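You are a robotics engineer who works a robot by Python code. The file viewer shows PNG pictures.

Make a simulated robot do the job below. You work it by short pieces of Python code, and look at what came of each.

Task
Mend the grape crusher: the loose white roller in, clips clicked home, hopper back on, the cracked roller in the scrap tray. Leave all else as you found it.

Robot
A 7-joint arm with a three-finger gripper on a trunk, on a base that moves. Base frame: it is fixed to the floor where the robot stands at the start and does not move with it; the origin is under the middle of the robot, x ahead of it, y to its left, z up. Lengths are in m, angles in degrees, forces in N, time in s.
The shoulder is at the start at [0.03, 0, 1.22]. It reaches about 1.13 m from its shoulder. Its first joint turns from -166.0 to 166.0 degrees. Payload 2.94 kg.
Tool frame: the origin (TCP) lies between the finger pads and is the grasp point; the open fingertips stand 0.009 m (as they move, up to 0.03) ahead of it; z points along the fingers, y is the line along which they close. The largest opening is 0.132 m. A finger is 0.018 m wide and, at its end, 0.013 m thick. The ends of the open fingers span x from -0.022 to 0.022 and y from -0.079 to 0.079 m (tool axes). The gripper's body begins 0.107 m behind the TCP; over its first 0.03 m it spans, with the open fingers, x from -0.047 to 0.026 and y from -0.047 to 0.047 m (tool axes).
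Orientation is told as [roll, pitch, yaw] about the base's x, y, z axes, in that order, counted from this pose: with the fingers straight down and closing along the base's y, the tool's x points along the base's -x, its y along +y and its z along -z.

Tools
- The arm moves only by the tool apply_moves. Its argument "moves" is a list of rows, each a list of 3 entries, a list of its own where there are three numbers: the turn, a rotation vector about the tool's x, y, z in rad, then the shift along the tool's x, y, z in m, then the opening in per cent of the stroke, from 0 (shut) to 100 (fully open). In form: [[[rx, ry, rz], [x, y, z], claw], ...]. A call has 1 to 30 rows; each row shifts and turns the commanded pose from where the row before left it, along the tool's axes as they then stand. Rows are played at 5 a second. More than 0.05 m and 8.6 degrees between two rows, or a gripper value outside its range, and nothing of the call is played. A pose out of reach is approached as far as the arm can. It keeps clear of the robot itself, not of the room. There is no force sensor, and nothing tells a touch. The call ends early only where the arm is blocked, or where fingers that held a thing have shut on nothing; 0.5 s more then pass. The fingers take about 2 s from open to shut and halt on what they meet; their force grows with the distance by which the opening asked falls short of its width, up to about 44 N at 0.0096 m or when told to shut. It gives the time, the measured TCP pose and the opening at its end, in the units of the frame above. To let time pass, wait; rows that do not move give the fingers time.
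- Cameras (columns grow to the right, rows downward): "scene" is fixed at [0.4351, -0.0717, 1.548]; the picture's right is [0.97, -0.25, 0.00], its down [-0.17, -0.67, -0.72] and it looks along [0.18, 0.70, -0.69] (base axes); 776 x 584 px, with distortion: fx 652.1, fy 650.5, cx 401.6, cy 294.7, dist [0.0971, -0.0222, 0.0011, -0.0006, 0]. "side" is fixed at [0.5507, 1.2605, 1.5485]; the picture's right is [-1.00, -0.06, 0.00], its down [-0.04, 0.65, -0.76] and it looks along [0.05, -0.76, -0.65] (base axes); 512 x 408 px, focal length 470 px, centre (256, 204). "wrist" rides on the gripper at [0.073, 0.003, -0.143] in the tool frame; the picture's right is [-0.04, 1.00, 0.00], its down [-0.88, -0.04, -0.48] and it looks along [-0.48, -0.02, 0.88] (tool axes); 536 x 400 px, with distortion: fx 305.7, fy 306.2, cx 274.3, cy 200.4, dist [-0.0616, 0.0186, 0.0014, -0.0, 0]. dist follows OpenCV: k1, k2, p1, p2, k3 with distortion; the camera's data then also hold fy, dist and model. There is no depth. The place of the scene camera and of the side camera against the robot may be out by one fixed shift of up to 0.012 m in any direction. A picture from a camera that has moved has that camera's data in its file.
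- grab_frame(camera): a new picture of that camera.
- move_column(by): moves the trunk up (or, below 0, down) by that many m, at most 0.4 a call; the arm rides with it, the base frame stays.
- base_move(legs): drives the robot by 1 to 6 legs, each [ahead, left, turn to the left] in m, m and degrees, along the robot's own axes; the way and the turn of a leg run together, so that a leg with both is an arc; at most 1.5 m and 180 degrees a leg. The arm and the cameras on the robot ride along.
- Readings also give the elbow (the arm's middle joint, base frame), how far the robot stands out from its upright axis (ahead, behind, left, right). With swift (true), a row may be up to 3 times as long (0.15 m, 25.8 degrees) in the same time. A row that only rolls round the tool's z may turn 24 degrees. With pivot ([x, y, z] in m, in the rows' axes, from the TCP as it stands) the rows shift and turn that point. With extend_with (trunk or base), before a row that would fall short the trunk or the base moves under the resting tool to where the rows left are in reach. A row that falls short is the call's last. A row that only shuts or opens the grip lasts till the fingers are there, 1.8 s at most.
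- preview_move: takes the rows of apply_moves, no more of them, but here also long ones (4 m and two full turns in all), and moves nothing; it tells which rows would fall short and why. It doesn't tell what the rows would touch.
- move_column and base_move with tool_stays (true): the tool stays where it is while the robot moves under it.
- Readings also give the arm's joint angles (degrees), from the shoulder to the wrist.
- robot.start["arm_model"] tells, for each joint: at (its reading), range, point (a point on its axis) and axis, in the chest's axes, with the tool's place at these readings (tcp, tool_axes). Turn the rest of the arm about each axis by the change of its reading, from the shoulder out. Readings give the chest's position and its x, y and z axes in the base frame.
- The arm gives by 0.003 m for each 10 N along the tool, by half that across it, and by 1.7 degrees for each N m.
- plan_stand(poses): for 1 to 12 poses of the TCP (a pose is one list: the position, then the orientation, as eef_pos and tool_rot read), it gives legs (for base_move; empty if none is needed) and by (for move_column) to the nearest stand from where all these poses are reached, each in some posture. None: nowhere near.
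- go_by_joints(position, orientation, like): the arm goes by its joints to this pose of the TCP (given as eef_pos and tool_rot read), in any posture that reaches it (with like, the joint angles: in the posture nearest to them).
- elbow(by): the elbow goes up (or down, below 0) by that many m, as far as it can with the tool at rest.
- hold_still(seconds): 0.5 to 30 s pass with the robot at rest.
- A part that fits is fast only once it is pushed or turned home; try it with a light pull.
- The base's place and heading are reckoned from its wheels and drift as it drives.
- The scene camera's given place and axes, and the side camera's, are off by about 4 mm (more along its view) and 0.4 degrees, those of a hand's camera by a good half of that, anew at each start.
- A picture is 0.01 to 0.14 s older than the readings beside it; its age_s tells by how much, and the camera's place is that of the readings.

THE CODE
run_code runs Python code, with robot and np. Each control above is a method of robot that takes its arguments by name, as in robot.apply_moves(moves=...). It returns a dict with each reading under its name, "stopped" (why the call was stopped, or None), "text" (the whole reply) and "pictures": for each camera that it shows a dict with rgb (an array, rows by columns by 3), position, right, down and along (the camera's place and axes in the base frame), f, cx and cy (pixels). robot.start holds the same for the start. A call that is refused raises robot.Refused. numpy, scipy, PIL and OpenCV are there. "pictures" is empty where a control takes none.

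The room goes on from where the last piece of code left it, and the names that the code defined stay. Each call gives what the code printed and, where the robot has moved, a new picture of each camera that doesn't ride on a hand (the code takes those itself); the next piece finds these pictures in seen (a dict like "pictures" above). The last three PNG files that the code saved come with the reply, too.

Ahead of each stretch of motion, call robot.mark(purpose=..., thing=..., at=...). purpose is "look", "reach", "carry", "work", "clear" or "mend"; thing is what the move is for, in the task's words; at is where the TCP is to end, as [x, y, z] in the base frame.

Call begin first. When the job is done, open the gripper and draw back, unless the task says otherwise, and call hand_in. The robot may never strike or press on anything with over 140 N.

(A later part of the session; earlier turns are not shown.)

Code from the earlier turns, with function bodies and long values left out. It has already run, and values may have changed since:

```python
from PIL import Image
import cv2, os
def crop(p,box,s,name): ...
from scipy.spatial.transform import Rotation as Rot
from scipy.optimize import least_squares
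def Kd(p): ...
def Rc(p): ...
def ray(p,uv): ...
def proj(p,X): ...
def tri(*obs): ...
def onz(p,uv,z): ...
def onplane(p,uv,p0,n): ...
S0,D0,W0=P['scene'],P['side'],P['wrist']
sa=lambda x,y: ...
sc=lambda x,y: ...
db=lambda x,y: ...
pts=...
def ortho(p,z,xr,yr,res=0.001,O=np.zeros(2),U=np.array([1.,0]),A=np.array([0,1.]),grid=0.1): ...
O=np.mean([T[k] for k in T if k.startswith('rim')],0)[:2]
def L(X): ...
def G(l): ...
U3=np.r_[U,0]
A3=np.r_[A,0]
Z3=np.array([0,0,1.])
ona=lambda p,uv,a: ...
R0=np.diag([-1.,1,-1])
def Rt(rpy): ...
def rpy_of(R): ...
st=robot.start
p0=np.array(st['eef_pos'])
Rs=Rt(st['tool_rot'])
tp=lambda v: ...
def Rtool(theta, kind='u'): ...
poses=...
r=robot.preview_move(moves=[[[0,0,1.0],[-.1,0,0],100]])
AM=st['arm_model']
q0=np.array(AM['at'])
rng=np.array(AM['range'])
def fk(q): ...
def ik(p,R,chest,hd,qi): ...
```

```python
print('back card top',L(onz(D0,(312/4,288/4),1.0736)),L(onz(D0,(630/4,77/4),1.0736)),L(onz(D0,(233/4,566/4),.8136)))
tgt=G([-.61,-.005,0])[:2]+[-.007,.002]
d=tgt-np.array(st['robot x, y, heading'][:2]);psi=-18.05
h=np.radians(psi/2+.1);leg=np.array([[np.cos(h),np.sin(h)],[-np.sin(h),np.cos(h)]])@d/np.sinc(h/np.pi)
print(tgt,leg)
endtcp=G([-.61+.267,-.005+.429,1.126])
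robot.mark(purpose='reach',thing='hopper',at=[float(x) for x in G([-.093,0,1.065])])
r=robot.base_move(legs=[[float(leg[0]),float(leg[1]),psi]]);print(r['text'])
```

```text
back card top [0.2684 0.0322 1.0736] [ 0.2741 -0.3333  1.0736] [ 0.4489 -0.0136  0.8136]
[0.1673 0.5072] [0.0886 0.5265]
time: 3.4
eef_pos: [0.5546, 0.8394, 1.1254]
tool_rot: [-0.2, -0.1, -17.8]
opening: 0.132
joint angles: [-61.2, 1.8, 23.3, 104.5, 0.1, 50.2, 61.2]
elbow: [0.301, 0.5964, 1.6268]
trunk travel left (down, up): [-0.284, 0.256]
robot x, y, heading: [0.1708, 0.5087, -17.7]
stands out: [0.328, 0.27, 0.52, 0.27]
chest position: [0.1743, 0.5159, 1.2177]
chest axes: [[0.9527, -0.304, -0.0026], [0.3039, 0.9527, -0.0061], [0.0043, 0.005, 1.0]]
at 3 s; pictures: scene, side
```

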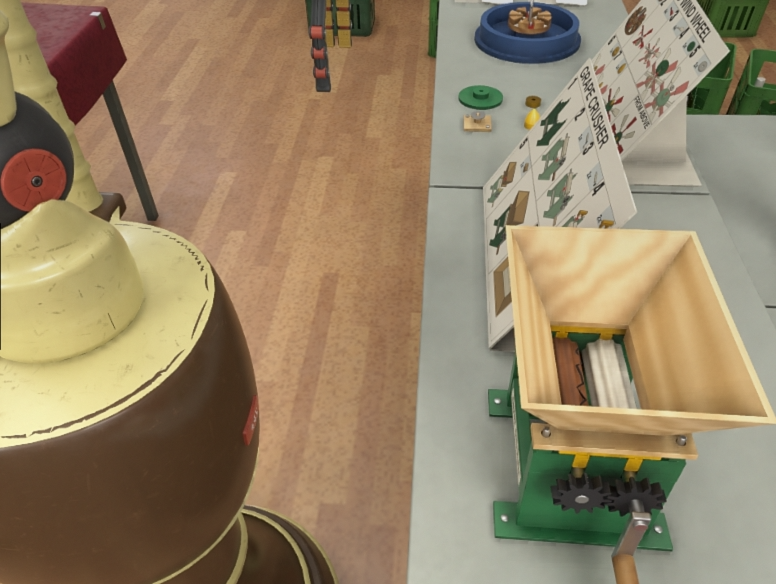

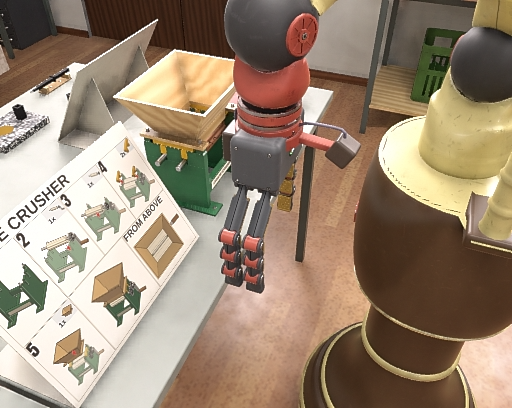

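```python
cur=r
SH={}
def snap(name,cams=('wrist','scene','side')):
    d={'p':np.array(cur['eef_pos']),'R':Rt(cur['tool_rot']),'open':cur['opening']}
    for c in cams: d[c]=robot.grab_frame(camera=c)['pictures'][c]
    SH[name]=d;return d
s=snap('s1')
tp=lambda v,s:s['p']+s['R']@np.array(v)
crop(s['wrist'],(0,0,536,400),2.5,'a.png')
crop(s['scene'],(290,0,380,100),10,'b.png')
crop(s['side'],(200,170,320,300),8,'c.png')
for x in(.022,.004,-.004,-.022):
    X=tp([x,.066,.009],s);print(x,(proj(S0,X)+.5-[290,0])*10,(proj(D0,tp([x,.079,.009],s))+.5-[200,170])*8)
for x in(.009,-.009):
    X=tp([x,-.066,.009],s);print(x,(proj(D0,X)+.5-[200,170])*8,(proj(S0,tp([x,-.079,.009],s))+.5-[290,0])*10)
print(s['R'].T@(s['wrist']['position']-s['p']));print(s['R'].T@Rc(s['wrist']))
```

```text
0.022 [[292.7161 555.5874]] [[ 547.6376 1021.8941]]
0.004 [[410.4165 559.5123]] [[430.7504 985.4481]]
-0.004 [[462.7459 561.2165]] [[379.4792 969.4614]]
-0.022 [[580.5392 564.9601]] [[265.6125 933.9572]]
0.009 [[768.9443 365.1214]] [[ 228.3184 1015.7079]]
-0.009 [[669.388  339.5977]] [[ 359.3215 1020.3585]]
[ 0.0723  0.0046 -0.1437]
[[-0.0422 -0.8812 -0.471 ]
 [ 0.9991 -0.0365 -0.0211]
 [ 0.0014 -0.4714  0.8819]]
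at 3 s; pictures: a.png, b.png, c.png
```

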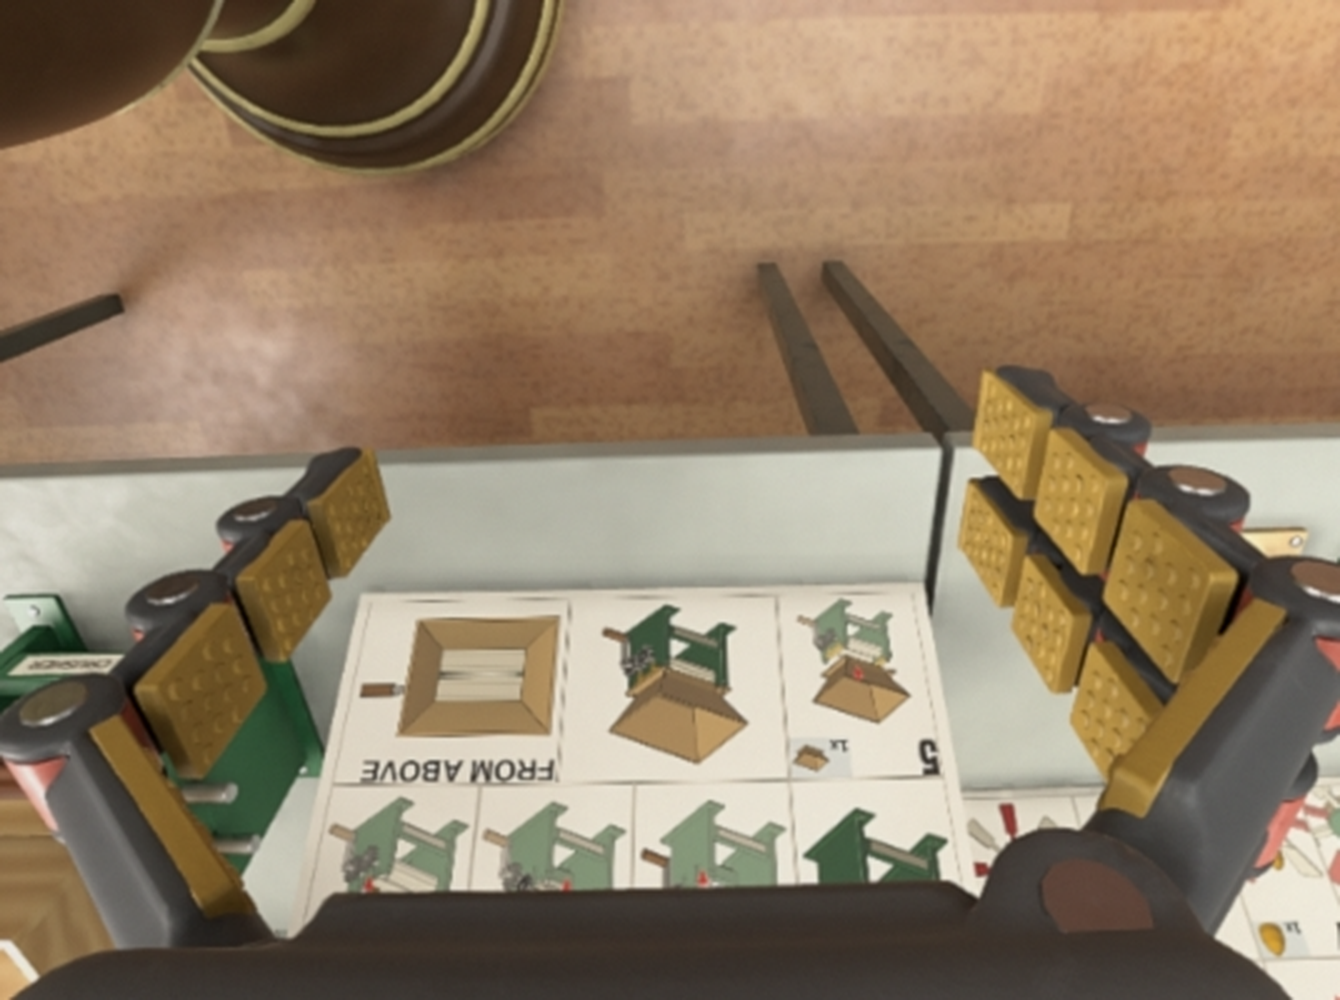

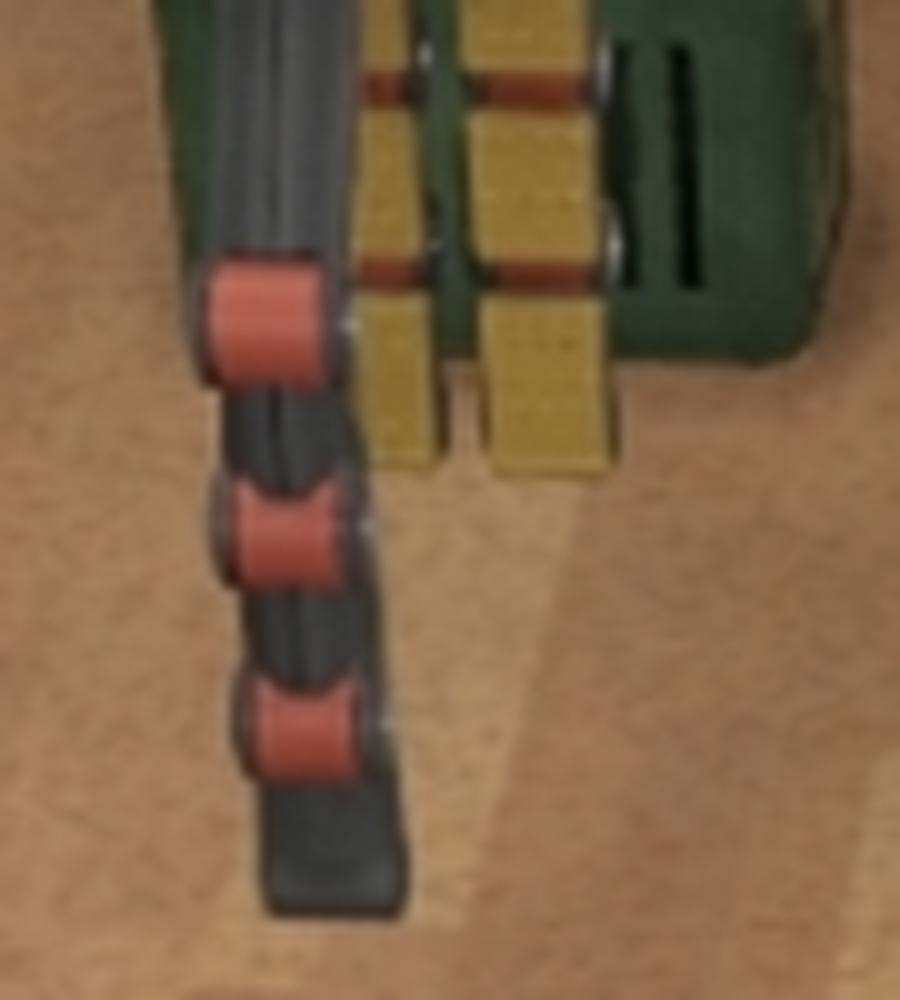

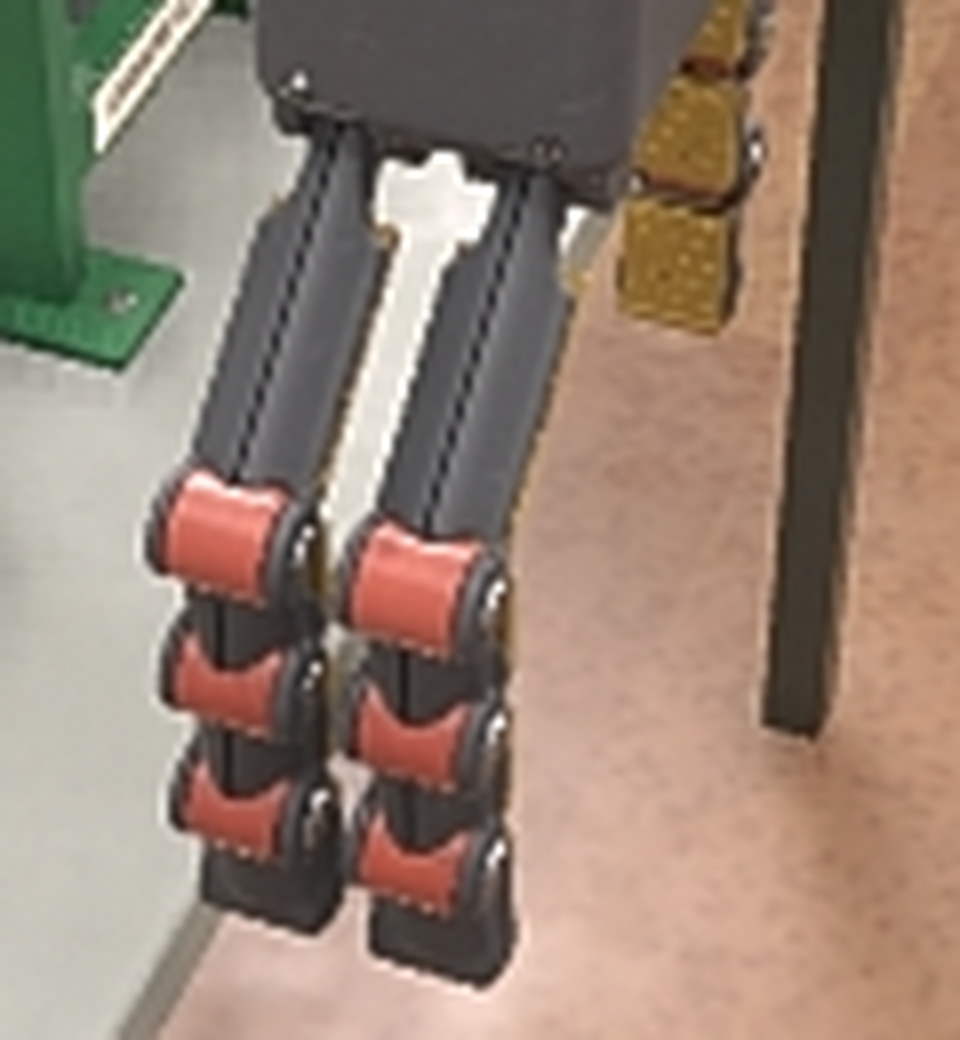

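```python
from scipy.spatial.transform import Slerp
delta=np.array([.007,.003,.0115])
def Gr(l): return G(l)-delta
def Lr(X): return L(np.array(X)+delta)
cmd={'p':np.array(cur['eef_pos']),'R':Rt(cur['tool_rot']),'g':100.}
LOG=[]
def path(wps,blend=0.04,vmax=0.04,wmax=7.5,acc=0.012,endstep=None):
    # wps: list of (pos,R,grip); corners are rounded; returns eased poses at 5 Hz
    Ps=[cmd['p']]+[np.array(w[0],float) for w in wps];Rs=[cmd['R']]+[w[1] for w in wps];gs=[cmd['g']]+[w[2] for w in wps]
    k=vmax/np.radians(wmax)
    seg=[max(np.linalg.norm(Ps[i+1]-Ps[i]),k*Rot.from_matrix(Rs[i].T@Rs[i+1]).magnitude(),1e-6) for i in range(len(wps))]
    S=np.r_[0,np.cumsum(seg)];sl=Slerp(S,Rot.from_matrix(Rs));Pa=np.array(Ps)
    lin=lambda s:np.array([np.interp(s,S,Pa[:,j]) for j in range(3)])
    bl=blend if np.ndim(blend) else [blend]*len(wps)
    def at(s):
        s=min(max(s,0),S[-1])
        for i in range(1,len(S)-1):
            b=min(bl[i-1],seg[i-1]*(.5 if i>1 else 1),seg[i]*(.5 if i<len(S)-2 else 1))
            if b>0 and abs(s-S[i])<b:
                t=(s-S[i]+b)/(2*b)
                s1,s2=S[i]-b+t*b,min(S[i]+t*b,S[-1])
                R1,R2=sl(max(s1,0)),sl(s2)
                return (1-t)*lin(s1)+t*lin(s2),(R1*Rot.from_rotvec(t*(R1.inv()*R2).as_rotvec())).as_matrix(),np.interp(s,S,gs)
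        return lin(s),sl(s).as_matrix(),np.interp(s,S,gs)
    n=1;dec=endstep or acc
    while True:
        v=np.array([min(vmax,acc*(i+1),dec*(n-i)) for i in range(n)])
        if v.sum()>=S[-1]:break
        n+=1
    return [at(s) for s in np.cumsum(v)/v.sum()*S[-1]]
def rows_of(ps):
    p,R=cmd['p'],cmd['R'];rows=[]
    for q,Q,g in ps:
        rows.append([[float(x) for x in Rot.from_matrix(R.T@Q).as_rotvec()],[float(x) for x in R.T@(q-p)],float(np.clip(g,0,100))]);p,R=q,Q
    return rows
def report():
    p=np.array(cur['eef_pos']);R=Rt(cur['tool_rot'])
    print('t',cur['time'],'stopped',cur['stopped'],'| local',Lr(p),'cmd',Lr(cmd['p']),'err mm',((Lr(p)-Lr(cmd['p']))*1000).round(1),'rot err(u,a,z)',(np.c_[U3,A3,Z3].T@Rot.from_matrix(R@cmd['R'].T).as_rotvec(degrees=True)).round(2),'open',cur['opening'],'\n joints',cur['joint angles'],'chest',cur['chest position'])
def play(ps):
    global cur
    for i in range(0,len(ps),30):
        ch=ps[i:i+30]
        cur=robot.apply_moves(moves=rows_of(ch))
        cmd.update(p=ch[-1][0],R=ch[-1][1],g=ch[-1][2]);LOG.append((dict(cmd),cur['eef_pos'],cur['tool_rot']))
        if cur['stopped']: print(cur['text']);report();raise RuntimeError('stopped')
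    report()
def go(wps,**k): play(path(wps,**k))
def grip(g,n=1): play([(cmd['p'],cmd['R'],g)]*n)
def prev(ps): print(len(ps),robot.preview_move(moves=rows_of(ps[:30]))['text'])
def mark(pu,th,p): robot.mark(purpose=pu,thing=th,at=[float(x) for x in p])
def snap(name,cams=('wrist','scene','side')):
    d={'p':np.array(cur['eef_pos']),'R':Rt(cur['tool_rot']),'open':cur['opening'],'cp':cmd['p'].copy(),'cR':cmd['R'].copy()}
    for c in cams: d[c]=robot.grab_frame(camera=c)['pictures'][c]
    SH[name]=d;return d
RH=Rtool(29.2)
pH=Gr([-.100,0,1.0895])+0.025*RH[:,2]
ps=path([(pH-0.095*RH[:,2],RH,40)])
prev(ps)
mark('reach','hopper',pH)
play(ps)
s=snap('s2');crop(s['wrist'],(0,0,536,400),2.5,'a.png')
print(s['R'].T@(s['wrist']['position']-s['p']));print(s['R'].T@Rc(s['wrist']))
```

```text
15 every row is in reach
t 7.8 stopped None | local [-0.1342  0.0004  1.1518] cmd [-0.1342  0.      1.1506] err mm [-0.   0.4  1.2] rot err(u,a,z) [-0.    0.1   0.35] open 0.0516 
 joints [1.1, -13.0, 17.1, 134.3, 2.7, 12.4, -93.7] chest [0.1725, 0.5089, 1.2194]
[ 0.0733  0.0022 -0.1438]
[[-0.0412 -0.8792 -0.4744]
 [ 0.9992 -0.0352 -0.0216]
 [ 0.0022 -0.475   0.8801]]
at 8 s; pictures: scene, side, a.png
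```

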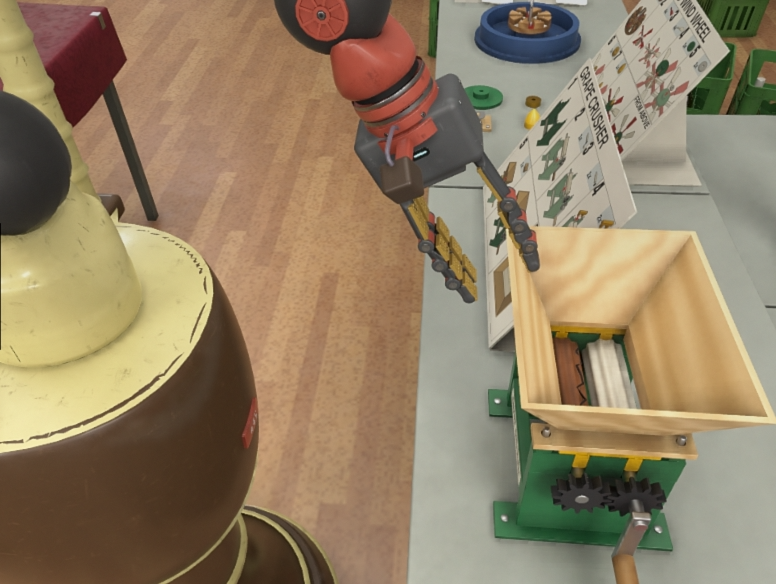

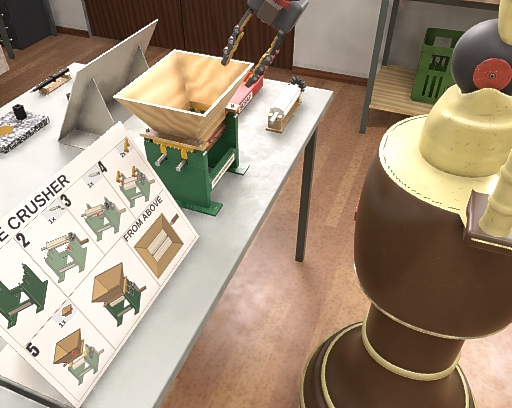

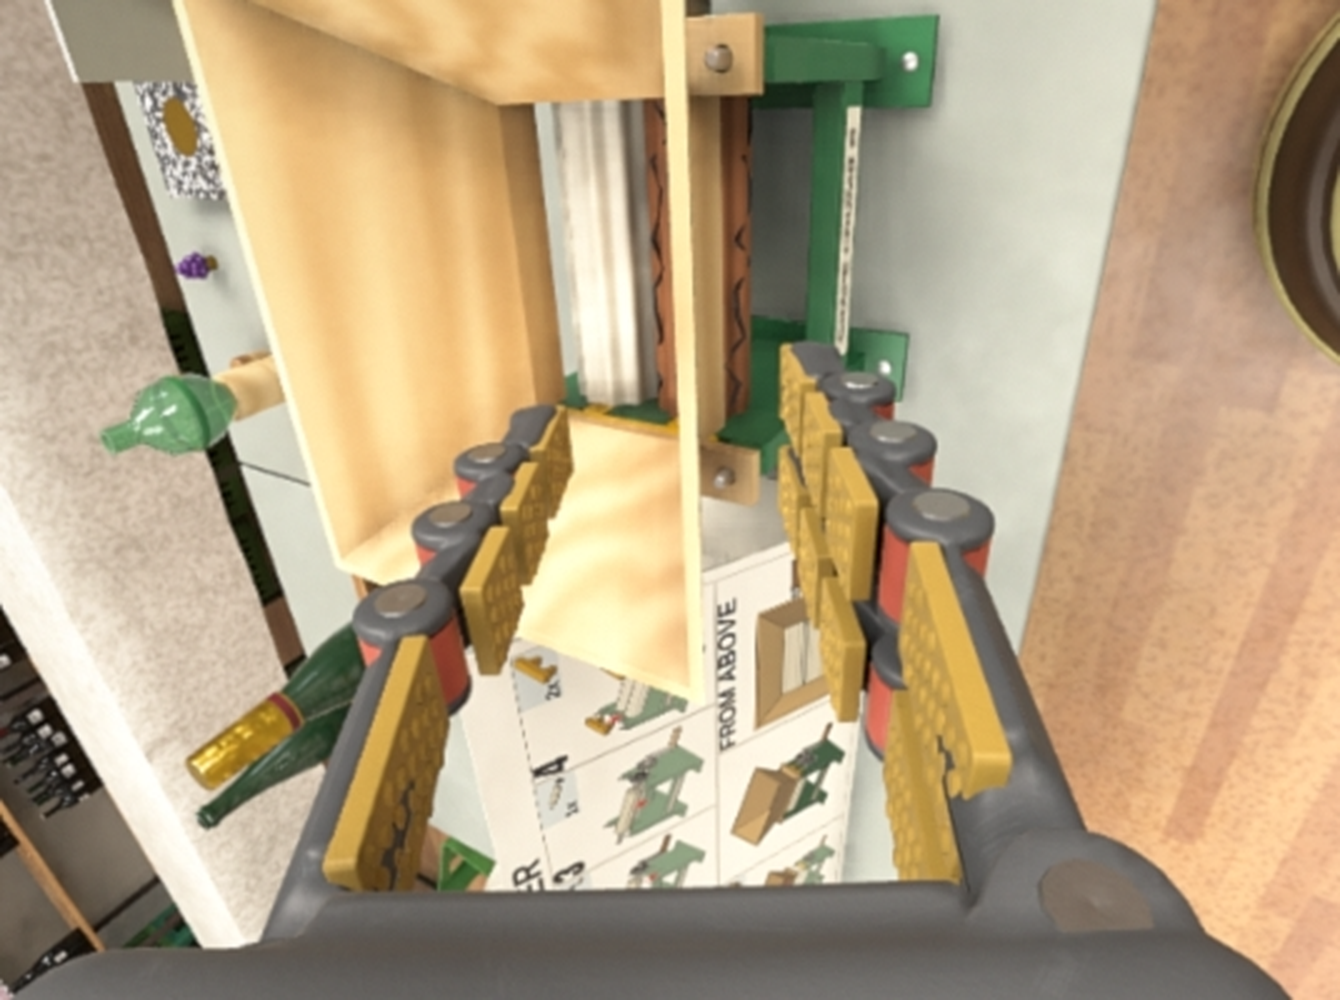

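```python
def montage(items,name='a.png',r=12,s=10,cols=5):
    tiles=[]
    for lab,p,uv in items:
        M=np.array([[1/s,0,uv[0]-r],[0,1/s,uv[1]-r]])
        t=cv2.warpAffine(p['rgb'],M,(2*r*s,2*r*s),flags=cv2.INTER_CUBIC|cv2.WARP_INVERSE_MAP)
        c=r*s
        for a,b in(((c-14,c),(c-4,c)),((c+4,c),(c+14,c)),((c,c-14),(c,c-4)),((c,c+4),(c,c+14))):cv2.line(t,a,b,(255,0,255),1)
        cv2.putText(t,lab,(3,14),0,.5,(0,0,255),1);t[-1]=0;t[:,-1]=0;tiles.append(t)
    while len(tiles)%cols:tiles.append(np.zeros_like(tiles[0]))
    Image.fromarray(np.vstack([np.hstack(tiles[i:i+cols]) for i in range(0,len(tiles),cols)])).save(name)
w25=lambda x,y:(x/2.5-.5,y/2.5-.5)
CAM={'S':S0,'D':D0,'s1':SH['s1']['wrist'],'s2':SH['s2']['wrist']}
OBS={}
for k,(a,b) in pts.items(): OBS[k,'S']=a;OBS[k,'D']=b
OBS['screw-y-x','s2']=w25(910,62);OBS['screw+y-x','s2']=w25(885,367);OBS['screw+y-x','s1']=w25(36,611)
OBS['pin-y-x','s2']=w25(716,58);OBS['foot-y-x corner','s2']=w25(938,15)
OBS['rim+y-x','s2']=w25(704,703);OBS['rim+y+x','s2']=w25(338,566)
OBS['card corner','s1']=w25(361,593)
OBS['card corner2','s1']=w25(924,584);OBS['card corner2','D']=(315/4-.5,110+1190/4-.5);OBS['card corner2','S']=(470+53/4-.5,40+590/4-.5)
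OBS['foot2','s2']=w25(908,334);OBS['foot2','S']=sa(62,686);OBS['foot2','s1']=w25(5,597);OBS['foot2','D']=db(613,869)
OBS['foot3','s2']=w25(931,106);OBS['foot3','S']=sa(75,962);OBS['foot3','D']=db(718,717)
OBS['fl1','s2']=w25(757,13);OBS['fl1','S']=sc(140,270)
OBS['fl2','s2']=w25(756,95);OBS['fl2','S']=sc(127,140)
OBS['foot+y-x corner','s1']=w25(57,595)
ks=sorted(OBS)
montage([(k[0]+' '+k[1],CAM[k[1]],OBS[k]) for k in ks[:25]],'a.png')
montage([(k[0]+' '+k[1],CAM[k[1]],OBS[k]) for k in ks[25:]],'b.png')
```

```text
at 8 s; pictures: a.png, b.png
```

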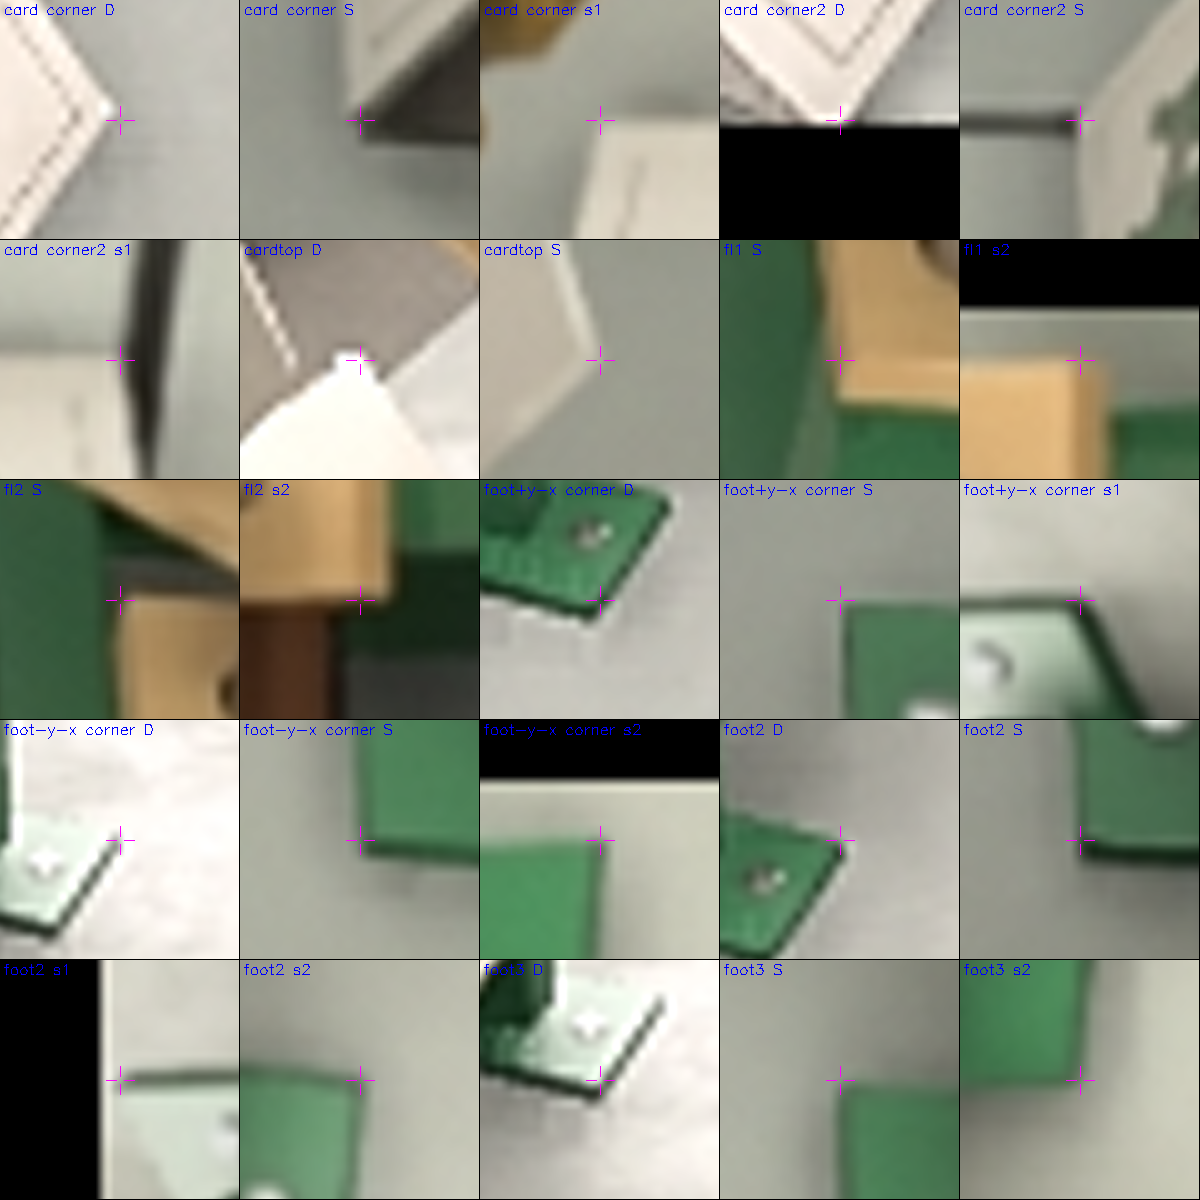

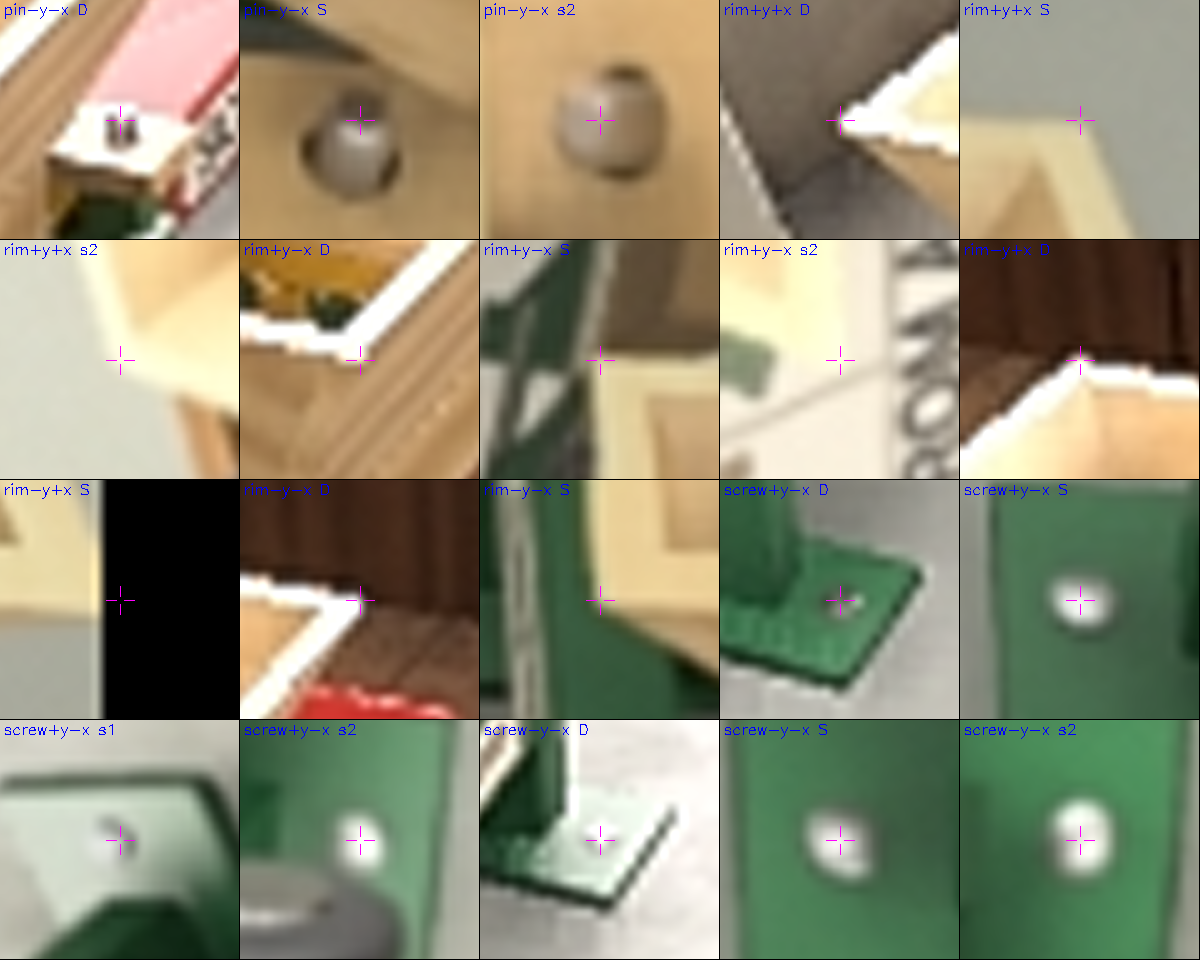

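```python
def tw(k,dx,dy): OBS[k]=(OBS[k][0]+dx,OBS[k][1]+dy)
tw(('card corner','D'),-.5,-1.2);tw(('card corner','S'),-1.2,-.3);tw(('foot+y-x corner','s1'),-1,1);tw(('foot+y-x corner','D'),-.7,.5);tw(('foot+y-x corner','S'),.3,.3)
tw(('foot2','D'),0,.7);tw(('foot2','s1'),-.3,.6);tw(('foot3','D'),-.3,.6);tw(('foot3','S'),0,.5);tw(('fl1','s2'),-.4,0);tw(('rim+y+x','S'),.6,0);tw(('rim+y-x','S'),-.5,-.5);tw(('rim-y+x','S'),0,1.3);tw(('rim+y+x','s2'),-.5,-.3);tw(('screw+y-x','s1'),-.4,.2)
for k in [('cardtop','S'),('cardtop','D'),('card corner2','S')]:OBS.pop(k)
# tool-fixed points: (snapshot, camera, tool xyz, uv, sigma px)
TOBS=[('s1','W',[.009,-.066,.009],w25(374,450),1.5),('s1','W',[-.009,-.066,.009],w25(391,516),1.5),('s1','W',[.022,.066,.009],w25(983,369),1.5),('s1','W',[.004,.066,.009],w25(975,439),1.5),('s1','W',[-.004,.066,.009],w25(968,478),1.5),('s1','W',[-.022,.066,.009],w25(958,546),1.5),
('s1','S',[-.013,.066,.009],(290+55.2-.5,47.6-.5),1),('s1','D',[0,-.066,.009],(200+670/8-.5,170+323/8-.5),1)]
def cam_mod(p,dp,dr,pre=None):
    q=dict(p);R=Rot.from_rotvec(dr).as_matrix()@Rc(p);pos=np.array(p['position'])+dp
    u,_,vt=np.linalg.svd(R);R=u@vt
    if pre is not None:
        Rz=Rot.from_euler('z',pre[3]).as_matrix();c=np.r_[O,1.];R=Rz@R;pos=Rz@(pos-c)+c+pre[:3]
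    q.update(position=pos,right=R[:,0],down=R[:,1],along=R[:,2]);return q
def fproj(p,X):
    c=(np.asarray(X)-p['position'])@Rc(p);K,d=Kd(p);x=c[...,0]/c[...,2];y=c[...,1]/c[...,2];r2=x*x+y*y;k=1+d[0]*r2+d[1]*r2*r2
    return np.stack([K[0,0]*(x*k+2*d[2]*x*y+d[3]*(r2+2*x*x))+K[0,2],K[1,1]*(y*k+d[2]*(r2+2*y*y)+2*d[3]*x*y)+K[1,2]],-1)
EXTRA=lambda PT:[]
def bundle(verbose=True):
    global CC,PT,MNT,TP
    names=sorted({k[0] for k in OBS});sn=sorted({k[1] for k in OBS if k[1] not in 'SD'}|{t[0] for t in TOBS})
    raw={'S':S0,'D':D0,**{n:SH[n]['wrist'] for n in sn}}
    def cams(x):
        C={'S':cam_mod(S0,x[4:7],x[7:10],x[:4]),'D':cam_mod(D0,x[10:13],x[13:16],x[:4])};TPs={}
        for i,n in enumerate(sn):
            e=x[22+6*i:28+6*i];R=SH[n]['R']
            C[n]=cam_mod(raw[n],R@x[16:19]+e[:3],R@x[19:22]+e[3:])
            Rw=Rot.from_rotvec(e[3:]).as_matrix()@Rc(raw[n])@MR.T;TPs[n]=(raw[n]['position']+e[:3]-Rw@MP,Rw)
        return C,TPs
    n0=22+6*len(sn);x0=np.zeros(n0);x0[:3]=-delta;C,_=cams(x0)
    X0=np.array([tri(*[(C[k[1]],v) for k,v in OBS.items() if k[0]==n])[0] for n in names])
    d=np.radians(1);sig=np.r_[.02,.02,.02,.6*d,[.003]*3,[.25*d]*3,[.003]*3,[.25*d]*3,[.002]*3,[.15*d]*3,([.0005]*3+[.12*d]*3)*len(sn)]
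    def f(x,parts=False):
        C,TPs=cams(x);X=dict(zip(names,x[n0:].reshape(-1,3)))
        r1=[(fproj(C[k[1]],X[k[0]])-v)/.6 for k,v in OBS.items()]
        r2=[(fproj(C[n if c=='W' else c],TPs[n][0]+TPs[n][1]@np.array(t))-uv)/sg for n,c,t,uv,sg in TOBS]
        if parts:return r1,r2
        return np.r_[np.ravel(r1),np.ravel(r2),x[:n0]/sig,EXTRA(X)]
    so=least_squares(f,np.r_[x0,X0.ravel()],x_scale=.002,loss='soft_l1',f_scale=2);x=so.x
    CC,TP=cams(x);PT=dict(zip(names,x[n0:].reshape(-1,3)));MNT=x[16:22]
    r1,r2=f(x,True)
    print('rms px',np.sqrt(np.mean(np.square(r1)))*.6,'common',x[:3],np.degrees(x[3]),'mount',x[16:19],np.degrees(x[19:22]))
    print('S',x[4:7],np.degrees(x[7:10]),'D',x[10:13],np.degrees(x[13:16]))
    for k,r in zip(OBS,r1):
        if np.linalg.norm(r)*.6>1.2:print('  res',k,r*.6)
    print('tool res',np.round(r2,1).tolist())
    if verbose:
        for n in names:print(n,Lr(PT[n]))
MP=np.array([.073,.003,-.1435]);MR=Rot.from_matrix([Rs.T@Rc(W0)]+[SH[n]['R'].T@Rc(SH[n]['wrist']) for n in SH]).mean().as_matrix()
def EXTRA(X):
    z=[X[k][2] for k in X if k.startswith('rim')];z2=[X[k][2] for k in X if k.startswith('foot')];z3=[X[k][2] for k in X if k.startswith('screw')];z4=[X[k][2] for k in X if k.startswith('card corner')]
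    return np.concatenate([(np.array(v)-np.mean(v))/.0002 for v in(z,z2,z3,z4)])
bundle()
print('tool by cam',Lr(TP['s2'][0]),Rot.from_matrix(TP['s2'][1]@cmd['R'].T).as_rotvec(degrees=True))
```

```text
rms px 8.41834599601275 common [ 0.0067  0.001  -0.0208] 0.24645055206291686 mount [ 0.0013 -0.0027  0.001 ] [-1.6228 -0.3316 -0.9675]
S [-0.0002 -0.0039  0.0035] [0.7831 1.3282 0.3102] D [ 0.0003  0.0039 -0.0042] [-1.0321  1.705  -0.2473]
  res ('rim+y+x', 'D') [ 1.339  -1.0535]
  res ('rim-y-x', 'D') [-0.7727  2.92  ]
  res ('rim-y+x', 'D') [0.6009 1.7527]
  res ('screw+y-x', 'D') [ 1.0933 -2.1349]
  res ('foot+y-x corner', 'D') [ 0.994  -2.3772]
  res ('card corner', 'D') [-0.9079  1.6968]
  res ('screw+y-x', 's1') [3.9518 0.409 ]
  res ('rim+y+x', 's2') [-1.4488  0.6931]
  res ('card corner', 's1') [-59.4427   0.4982]
  res ('card corner2', 's1') [-47.6144   0.5799]
  res ('card corner2', 'D') [0.0996 3.6076]
  res ('foot2', 's1') [ 1.3149 -0.2297]
  res ('foot2', 'D') [ 1.2435 -2.816 ]
  res ('foot+y-x corner', 's1') [ 8.2175 -0.1193]
tool res [[-1.2, -1.9], [-1.1, -0.2], [0.6, -1.0], [-0.6, 1.1], [-0.2, -0.7], [-0.5, -0.7], [-0.2, -5.8], [-8.5, 10.6]]
card corner [-0.1088  0.1866  0.8188]
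card corner2 [-0.1138  0.6024  0.8189]
fl1 [-0.0827 -0.0974  0.9944]
fl2 [-0.0828 -0.0716  0.9937]
foot+y-x corner [-0.1116  0.1019  0.8261]
foot-y-x corner [-0.1095 -0.1062  0.826 ]
foot2 [-0.1112  0.0592  0.8261]
foot3 [-0.11   -0.0641  0.826 ]
pin-y-x [-0.07   -0.0838  1.0014]
rim+y+x [0.0962 0.128  1.0875]
rim+y-x [-0.1071  0.1293  1.0877]
rim-y+x [ 0.0971 -0.1265  1.0877]
rim-y-x [-0.1051 -0.1252  1.0878]
screw+y-x [-0.1006  0.0805  0.8278]
screw-y-x [-0.0979 -0.0848  0.8277]
tool by cam [-0.134   0.0005  1.1535] [ 0.0901 -0.1238  0.4667]
at 8 s; pictures: none, as the robot has not moved
```

```python
OBS['screw-y-x','s1']=OBS.pop(('screw+y-x','s1'));OBS['foot-y-x corner','s1']=OBS.pop(('foot2','s1'));OBS['foot3','s1']=OBS.pop(('foot+y-x corner','s1'))
bundle()
print('tool by cam',Lr(TP['s2'][0]),Rot.from_matrix(TP['s2'][1]@cmd['R'].T).as_rotvec(degrees=True))
s=SH['s2'];crop(s['scene'],(400,170,560,320),7,'a.png');crop(s['side'],(210,0,310,90),11,'b.png');crop(s['wrist'],(130,120,410,280),4.5,'c.png')
```

```text
rms px 0.21998823221790387 common [-0.0064 -0.0026 -0.0081] -0.09402106450324083 mount [ 0.0018  0.003  -0.0003] [ 0.0086 -0.153  -0.0686]
S [-0.0002 -0.001  -0.0012] [-0.0935  0.1396 -0.0511] D [0.     0.0009 0.001 ] [0.1548 0.3368 0.0346]
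tool res [[0.1, -1.1], [0.4, 0.2], [0.3, -1.0], [-0.5, 1.3], [0.1, -0.4], [0.1, -0.3], [0.1, -0.5], [-0.1, -0.5]]
card corner [-0.0971  0.1827  0.8145]
card corner2 [-0.0928  0.6028  0.8145]
fl1 [-0.078  -0.0991  0.9901]
fl2 [-0.0777 -0.0728  0.9892]
foot+y-x corner [-0.1     0.1062  0.8136]
foot-y-x corner [-0.1003 -0.1072  0.8136]
foot2 [-0.0999  0.063   0.8136]
foot3 [-0.1003 -0.0642  0.8136]
pin-y-x [-0.0649 -0.0853  0.9971]
rim+y+x [0.1045 0.1275 1.0891]
rim+y-x [-0.1036  0.1276  1.0891]
rim-y+x [ 0.1036 -0.1295  1.0891]
rim-y-x [-0.1037 -0.1288  1.0891]
screw+y-x [-0.0884  0.0845  0.8158]
screw-y-x [-0.0882 -0.0854  0.8157]
tool by cam [-0.1338  0.0004  1.1528] [0.0561 0.0097 0.459 ]
at 8 s; pictures: a.png, b.png, c.png
```

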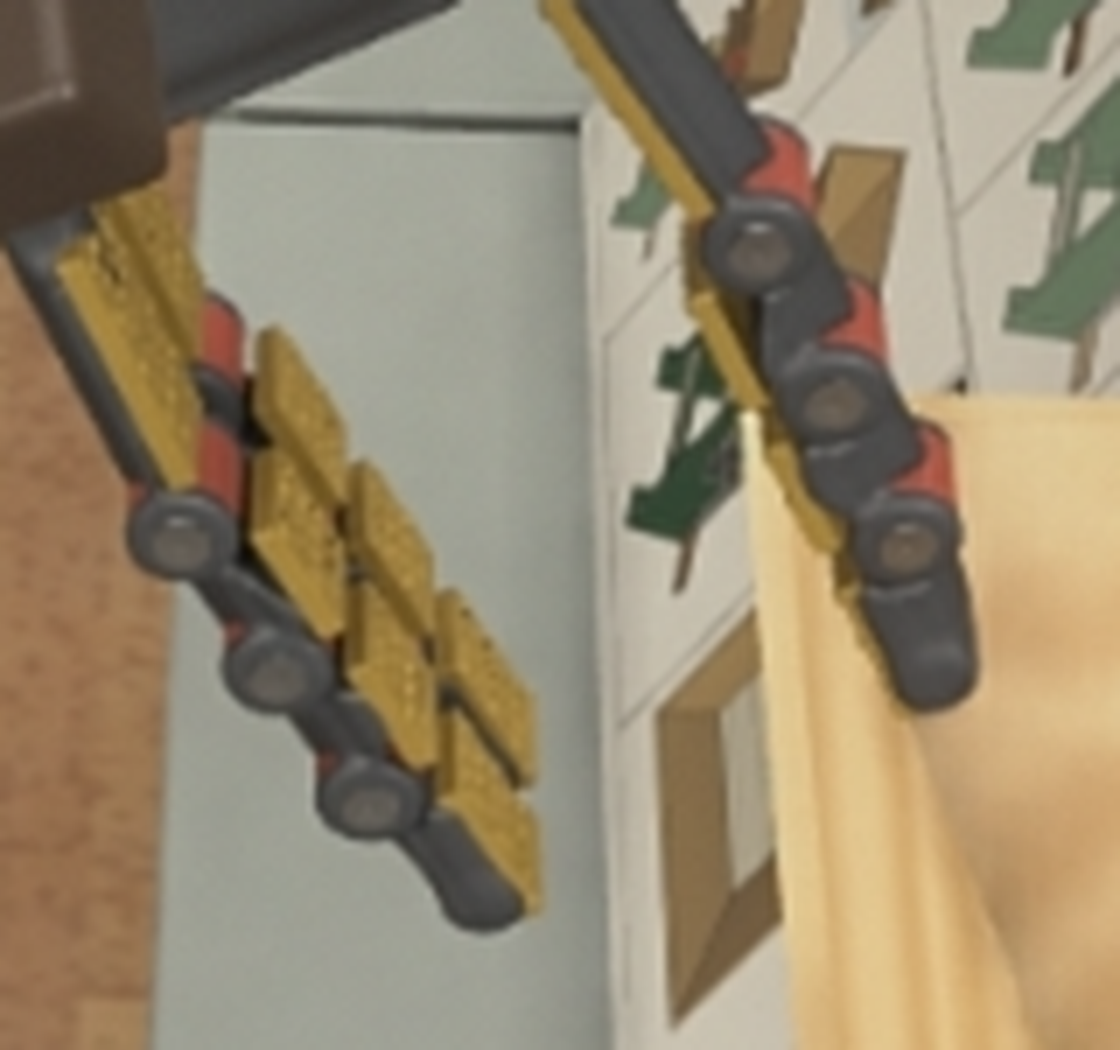

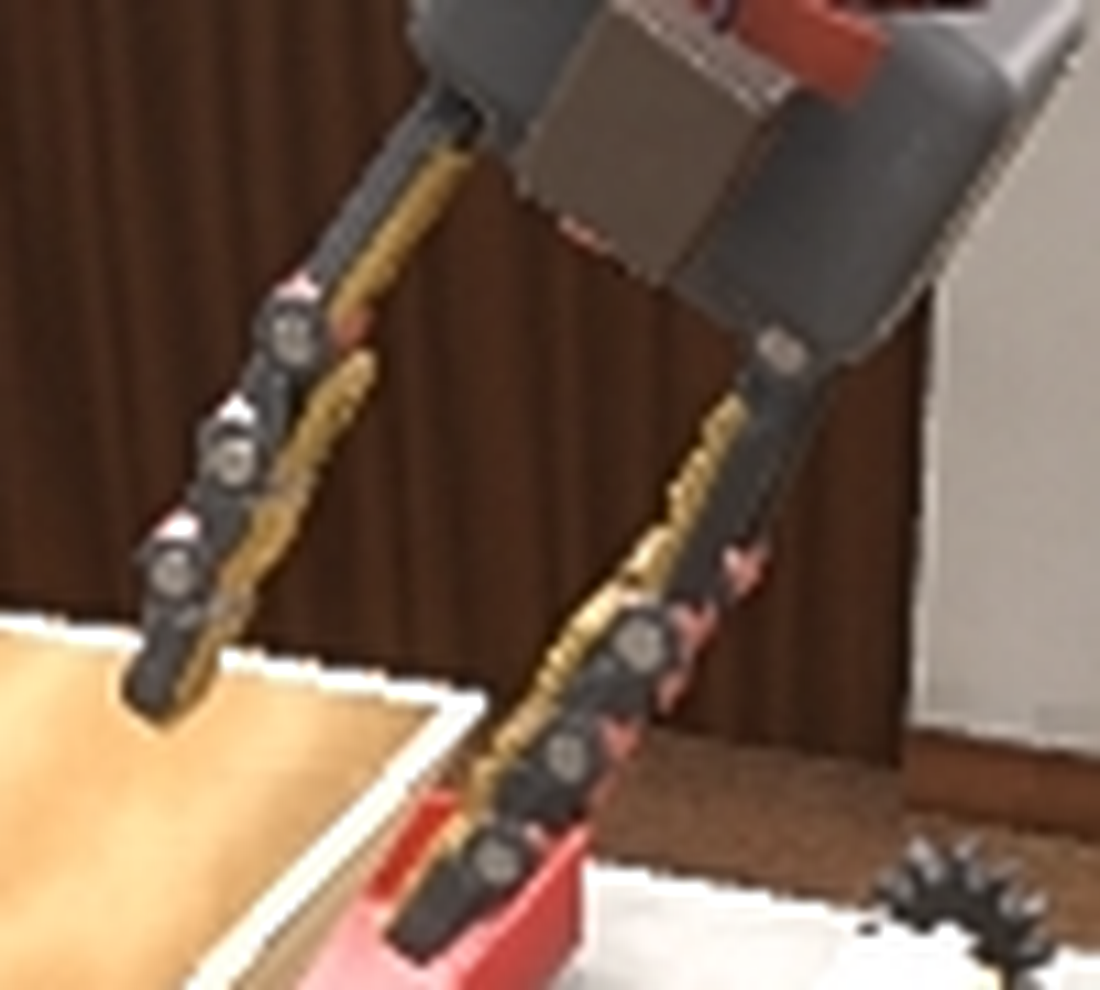

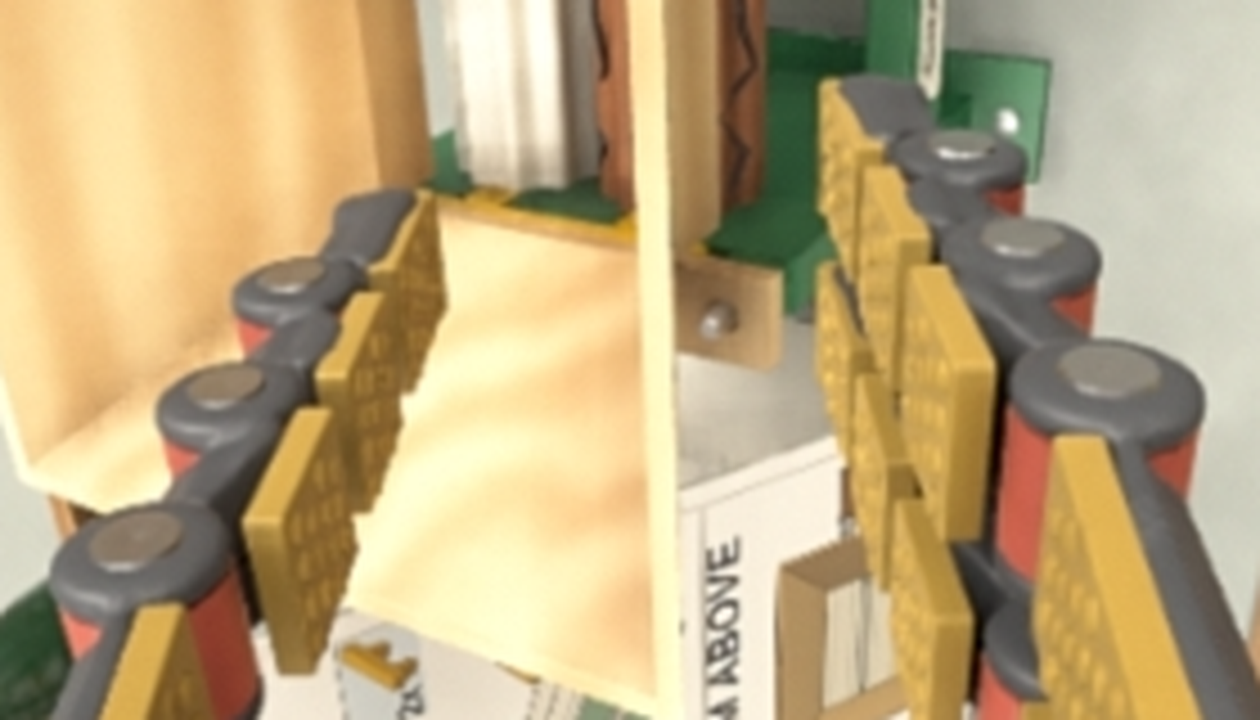

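```python
cv=lambda box,s_:(lambda x,y:(box[0]+x/s_-.5,box[1]+y/s_-.5))
f1=cv((400,170),7);f2=cv((210,0),11);f3=cv((130,120),4.5)
for n,a,b in [('kT1',(757,250),(135,541)),('kT2',(833,401),(225,383)),('kT3',(909,544),(292,273)),('kF1',(178,543),(1109,368)),('kF2',(275,678),(1023,236)),('kF3',(367,803),(964,143))]:
    OBS[n,'S']=f1(*a);OBS[n,'s2']=f3(*b)
OBS['tipF','S']=f1(543,912);OBS['tipF','s2']=f3(821,79)
bundle()
tp_,tR=TP['s2']
for n in PT:
    if n[0] in 'kt':print(n,tR.T@(PT[n]-tp_))
for n,uv,x in [('kT1',(292,337),-.012),('kT2',(232,457),-.012),('kT3',(174,571),-.012),('kF1',(643,642),-.025),('kF2',(568,756),-.025),('kF3',(497,862),-.025),('kF0',(783,349),-.026)]:
    print(n,tR.T@(onplane(CC['D'],f2(*uv),tp_+tR[:,0]*x,tR[:,0])-tp_))
print('tool by cam',Lr(TP['s2'][0]),Rot.from_matrix(TP['s2'][1]@cmd['R'].T).as_rotvec(degrees=True))
```

```text
rms px 0.20571626123116624 common [-0.0066 -0.0019 -0.007 ] -0.11695204603406732 mount [ 0.0019  0.003  -0.0003] [ 0.0041 -0.195  -0.0606]
S [-0.0001 -0.0006 -0.0009] [-0.1807  0.1573 -0.0735] D [-0.      0.0006  0.0007] [0.1741 0.3282 0.0447]
tool res [[0.1, -1.0], [0.4, 0.3], [0.3, -0.9], [-0.5, 1.4], [0.1, -0.4], [0.0, -0.3], [-0.0, -0.5], [-0.1, -0.4]]
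card corner [-0.0971  0.1829  0.8145]
card corner2 [-0.0925  0.6031  0.8145]
fl1 [-0.0783 -0.0988  0.9907]
fl2 [-0.0781 -0.0726  0.99  ]
foot+y-x corner [-0.1001  0.1065  0.8137]
foot-y-x corner [-0.1004 -0.1068  0.8137]
foot2 [-0.0999  0.0633  0.8137]
foot3 [-0.1003 -0.0638  0.8138]
kF1 [-0.1924 -0.0219  1.1765]
kF2 [-0.1791 -0.0219  1.1541]
kF3 [-0.1662 -0.0221  1.1323]
kT1 [-0.1226 -0.0083  1.2159]
kT2 [-0.1106 -0.0088  1.1929]
kT3 [-0.098  -0.0084  1.1693]
pin-y-x [-0.0652 -0.085   0.9977]
rim+y+x [0.1045 0.1277 1.0895]
rim+y-x [-0.1038  0.1277  1.0895]
rim-y+x [ 0.1036 -0.1289  1.0895]
rim-y-x [-0.1039 -0.1281  1.0895]
screw+y-x [-0.0884  0.0849  0.8159]
screw-y-x [-0.0883 -0.0851  0.8159]
tipF [-0.1407 -0.0206  1.1122]
kF1 [ 0.0219  0.0398 -0.0494]
kF2 [ 0.022   0.0391 -0.0234]
kF3 [0.0223 0.0385 0.0019]
kT1 [ 0.0088 -0.0405 -0.0497]
kT2 [ 0.0094 -0.0398 -0.0238]
kT3 [ 0.0092 -0.0392  0.0029]
tipF [0.0211 0.026  0.032 ]
kT1 [-0.012  -0.0407 -0.051 ]
kT2 [-0.012  -0.04   -0.0251]
kT3 [-0.012  -0.0395  0.0006]
kF1 [-0.025   0.0394 -0.0517]
kF2 [-0.025   0.0389 -0.0249]
kF3 [-0.025   0.0382  0.0011]
kF0 [-0.026   0.0334 -0.1107]
tool by cam [-0.1338  0.0005  1.1528] [ 0.076  -0.0034  0.4683]
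at 8 s; pictures: none, as the robot has not moved
```

```python
def ona(p,uv,a): return Lr(onplane(p,uv,Gr([0,a,0]),A3))
def onu(p,uv,u): return Lr(onplane(p,uv,Gr([u,0,0]),U3))
def onzl(p,uv,z): return Lr(onz(p,uv,z-delta[2]))
def tril(*o): X,e=tri(*o);return Lr(X),e
S,D=CC['S'],CC['D']
print('throat +a+u',tril((S,sa(509,398)),(CC['s2'],f3(385,190))))
print('throat -a+u',tril((D,db(447,352)),(CC['s2'],w25(499,104))))
print('throat +a-u',ona(S,sa(257,385),.07))
for y in (100,300,550): print('rim',y,[onzl(CC['s2'],w25(x,y),1.0895) for x in {100:(665,688),300:(675,697),550:(684,701)}[y]])
print('far inner rim',onzl(S,sa(707,110),1.0895),onzl(S,sa(135,94),1.0895),onzl(S,sa(186,650),1.0895))
print('axle end +a',tril((D,db(391,695)),(CC['s1'],w25(234,792))),tril((D,db(287,670)),(CC['s1'],w25(256,843))))
print('gear hub',onu(S,sc(432,595),-.026),'crank hub',onu(S,sc(786,762),.026))
print('back objects',onzl(CC['s2'],w25(226,200),.81),onzl(CC['s2'],w25(275,365),.81),onzl(D,(200/4,490/4),.81),onzl(D,(20/4,612/4),.81))
print('card top',onzl(D,(312/4,288/4),1.072),onzl(S,(470+667/4,40+687/4),1.072))
```

```text
throat +a+u (array([0.0438, 0.0688, 0.9941]), [0.0017, 0.0017])
throat -a+u (array([ 0.0439, -0.0729,  0.9927]), [0.0003, 0.0003])
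throat +a-u [-0.0451  0.07    0.9959]
rim 100 [array([-0.0981, -0.073 ,  1.0895]), array([-0.1048, -0.0728,  1.0895])]
rim 300 [array([-0.0986, -0.0219,  1.0895]), array([-0.1057, -0.0225,  1.0895])]
rim 550 [array([-0.098 ,  0.0616,  1.0895]), array([-0.1045,  0.0598,  1.0895])]
far inner rim [0.0981 0.1216 1.0895] [-0.0971  0.1204  1.0895] [-0.098  -0.1228  1.0895]
axle end +a (array([-0.0263,  0.1245,  0.9394]), [0.0007, 0.0007]) (array([0.0285, 0.1206, 0.9361]), [0.0001, 0.0001])
gear hub [-0.026  -0.1251  0.9402] crank hub [ 0.026  -0.1502  0.9406]
back objects [0.5799 0.0004 0.81  ] [0.5772 0.1717 0.81  ] [ 0.5379 -0.088   0.81  ] [0.5447 0.0873 0.81  ]
card top [0.2676 0.0327 1.072 ] [0.0569 0.184  1.072 ]
at 8 s; pictures: none, as the robot has not moved
```

```python
def resync(p=None,R=None):
    cmd['p']=np.array(cur['eef_pos']) if p is None else p; cmd['R']=Rt(cur['tool_rot']) if R is None else R
def campose(w):
    u,_,vt=np.linalg.svd(Rc(w)@MR.T);R=u@vt;return w['position']-R@MP,R
def meas(s):
    p,R=campose(s['wrist']);return (p+s['p'])/2,Rot.from_matrix([R,s['R']]).mean().as_matrix()
def wc(s): return cam_mod(s['wrist'],s['R']@MNT[:3],s['R']@MNT[3:])
resync(*meas(SH['s2']))
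RH=Rtool(29.4)
pH=Gr([-.1011,0,1.0895])+0.033*RH[:,2]
mark('reach','hopper',pH)
ps=path([(pH,RH,22)],vmax=.025,acc=.008)
play(ps+[(pH,RH,0)])
s=snap('s3');crop(s['wrist'],(0,0,536,400),2.5,'a.png');crop(s['scene'],(510,400,710,584),6,'b.png')
print(Lr(campose(s['wrist'])[0]))
```

```text
t 10.7 stopped None | local [-0.0883 -0.0014  1.0599] cmd [-0.0849  0.      1.0607] err mm [-3.4 -1.4 -0.8] rot err(u,a,z) [-0.2   0.1  -0.15] open 0.0051 
 joints [0.8, -1.6, 26.6, 126.9, -0.3, -1.3, -90.0] chest [0.1738, 0.5089, 1.2194]
[-0.0883 -0.0009  1.0604]
at 11 s; pictures: scene, side, a.png, b.png
```

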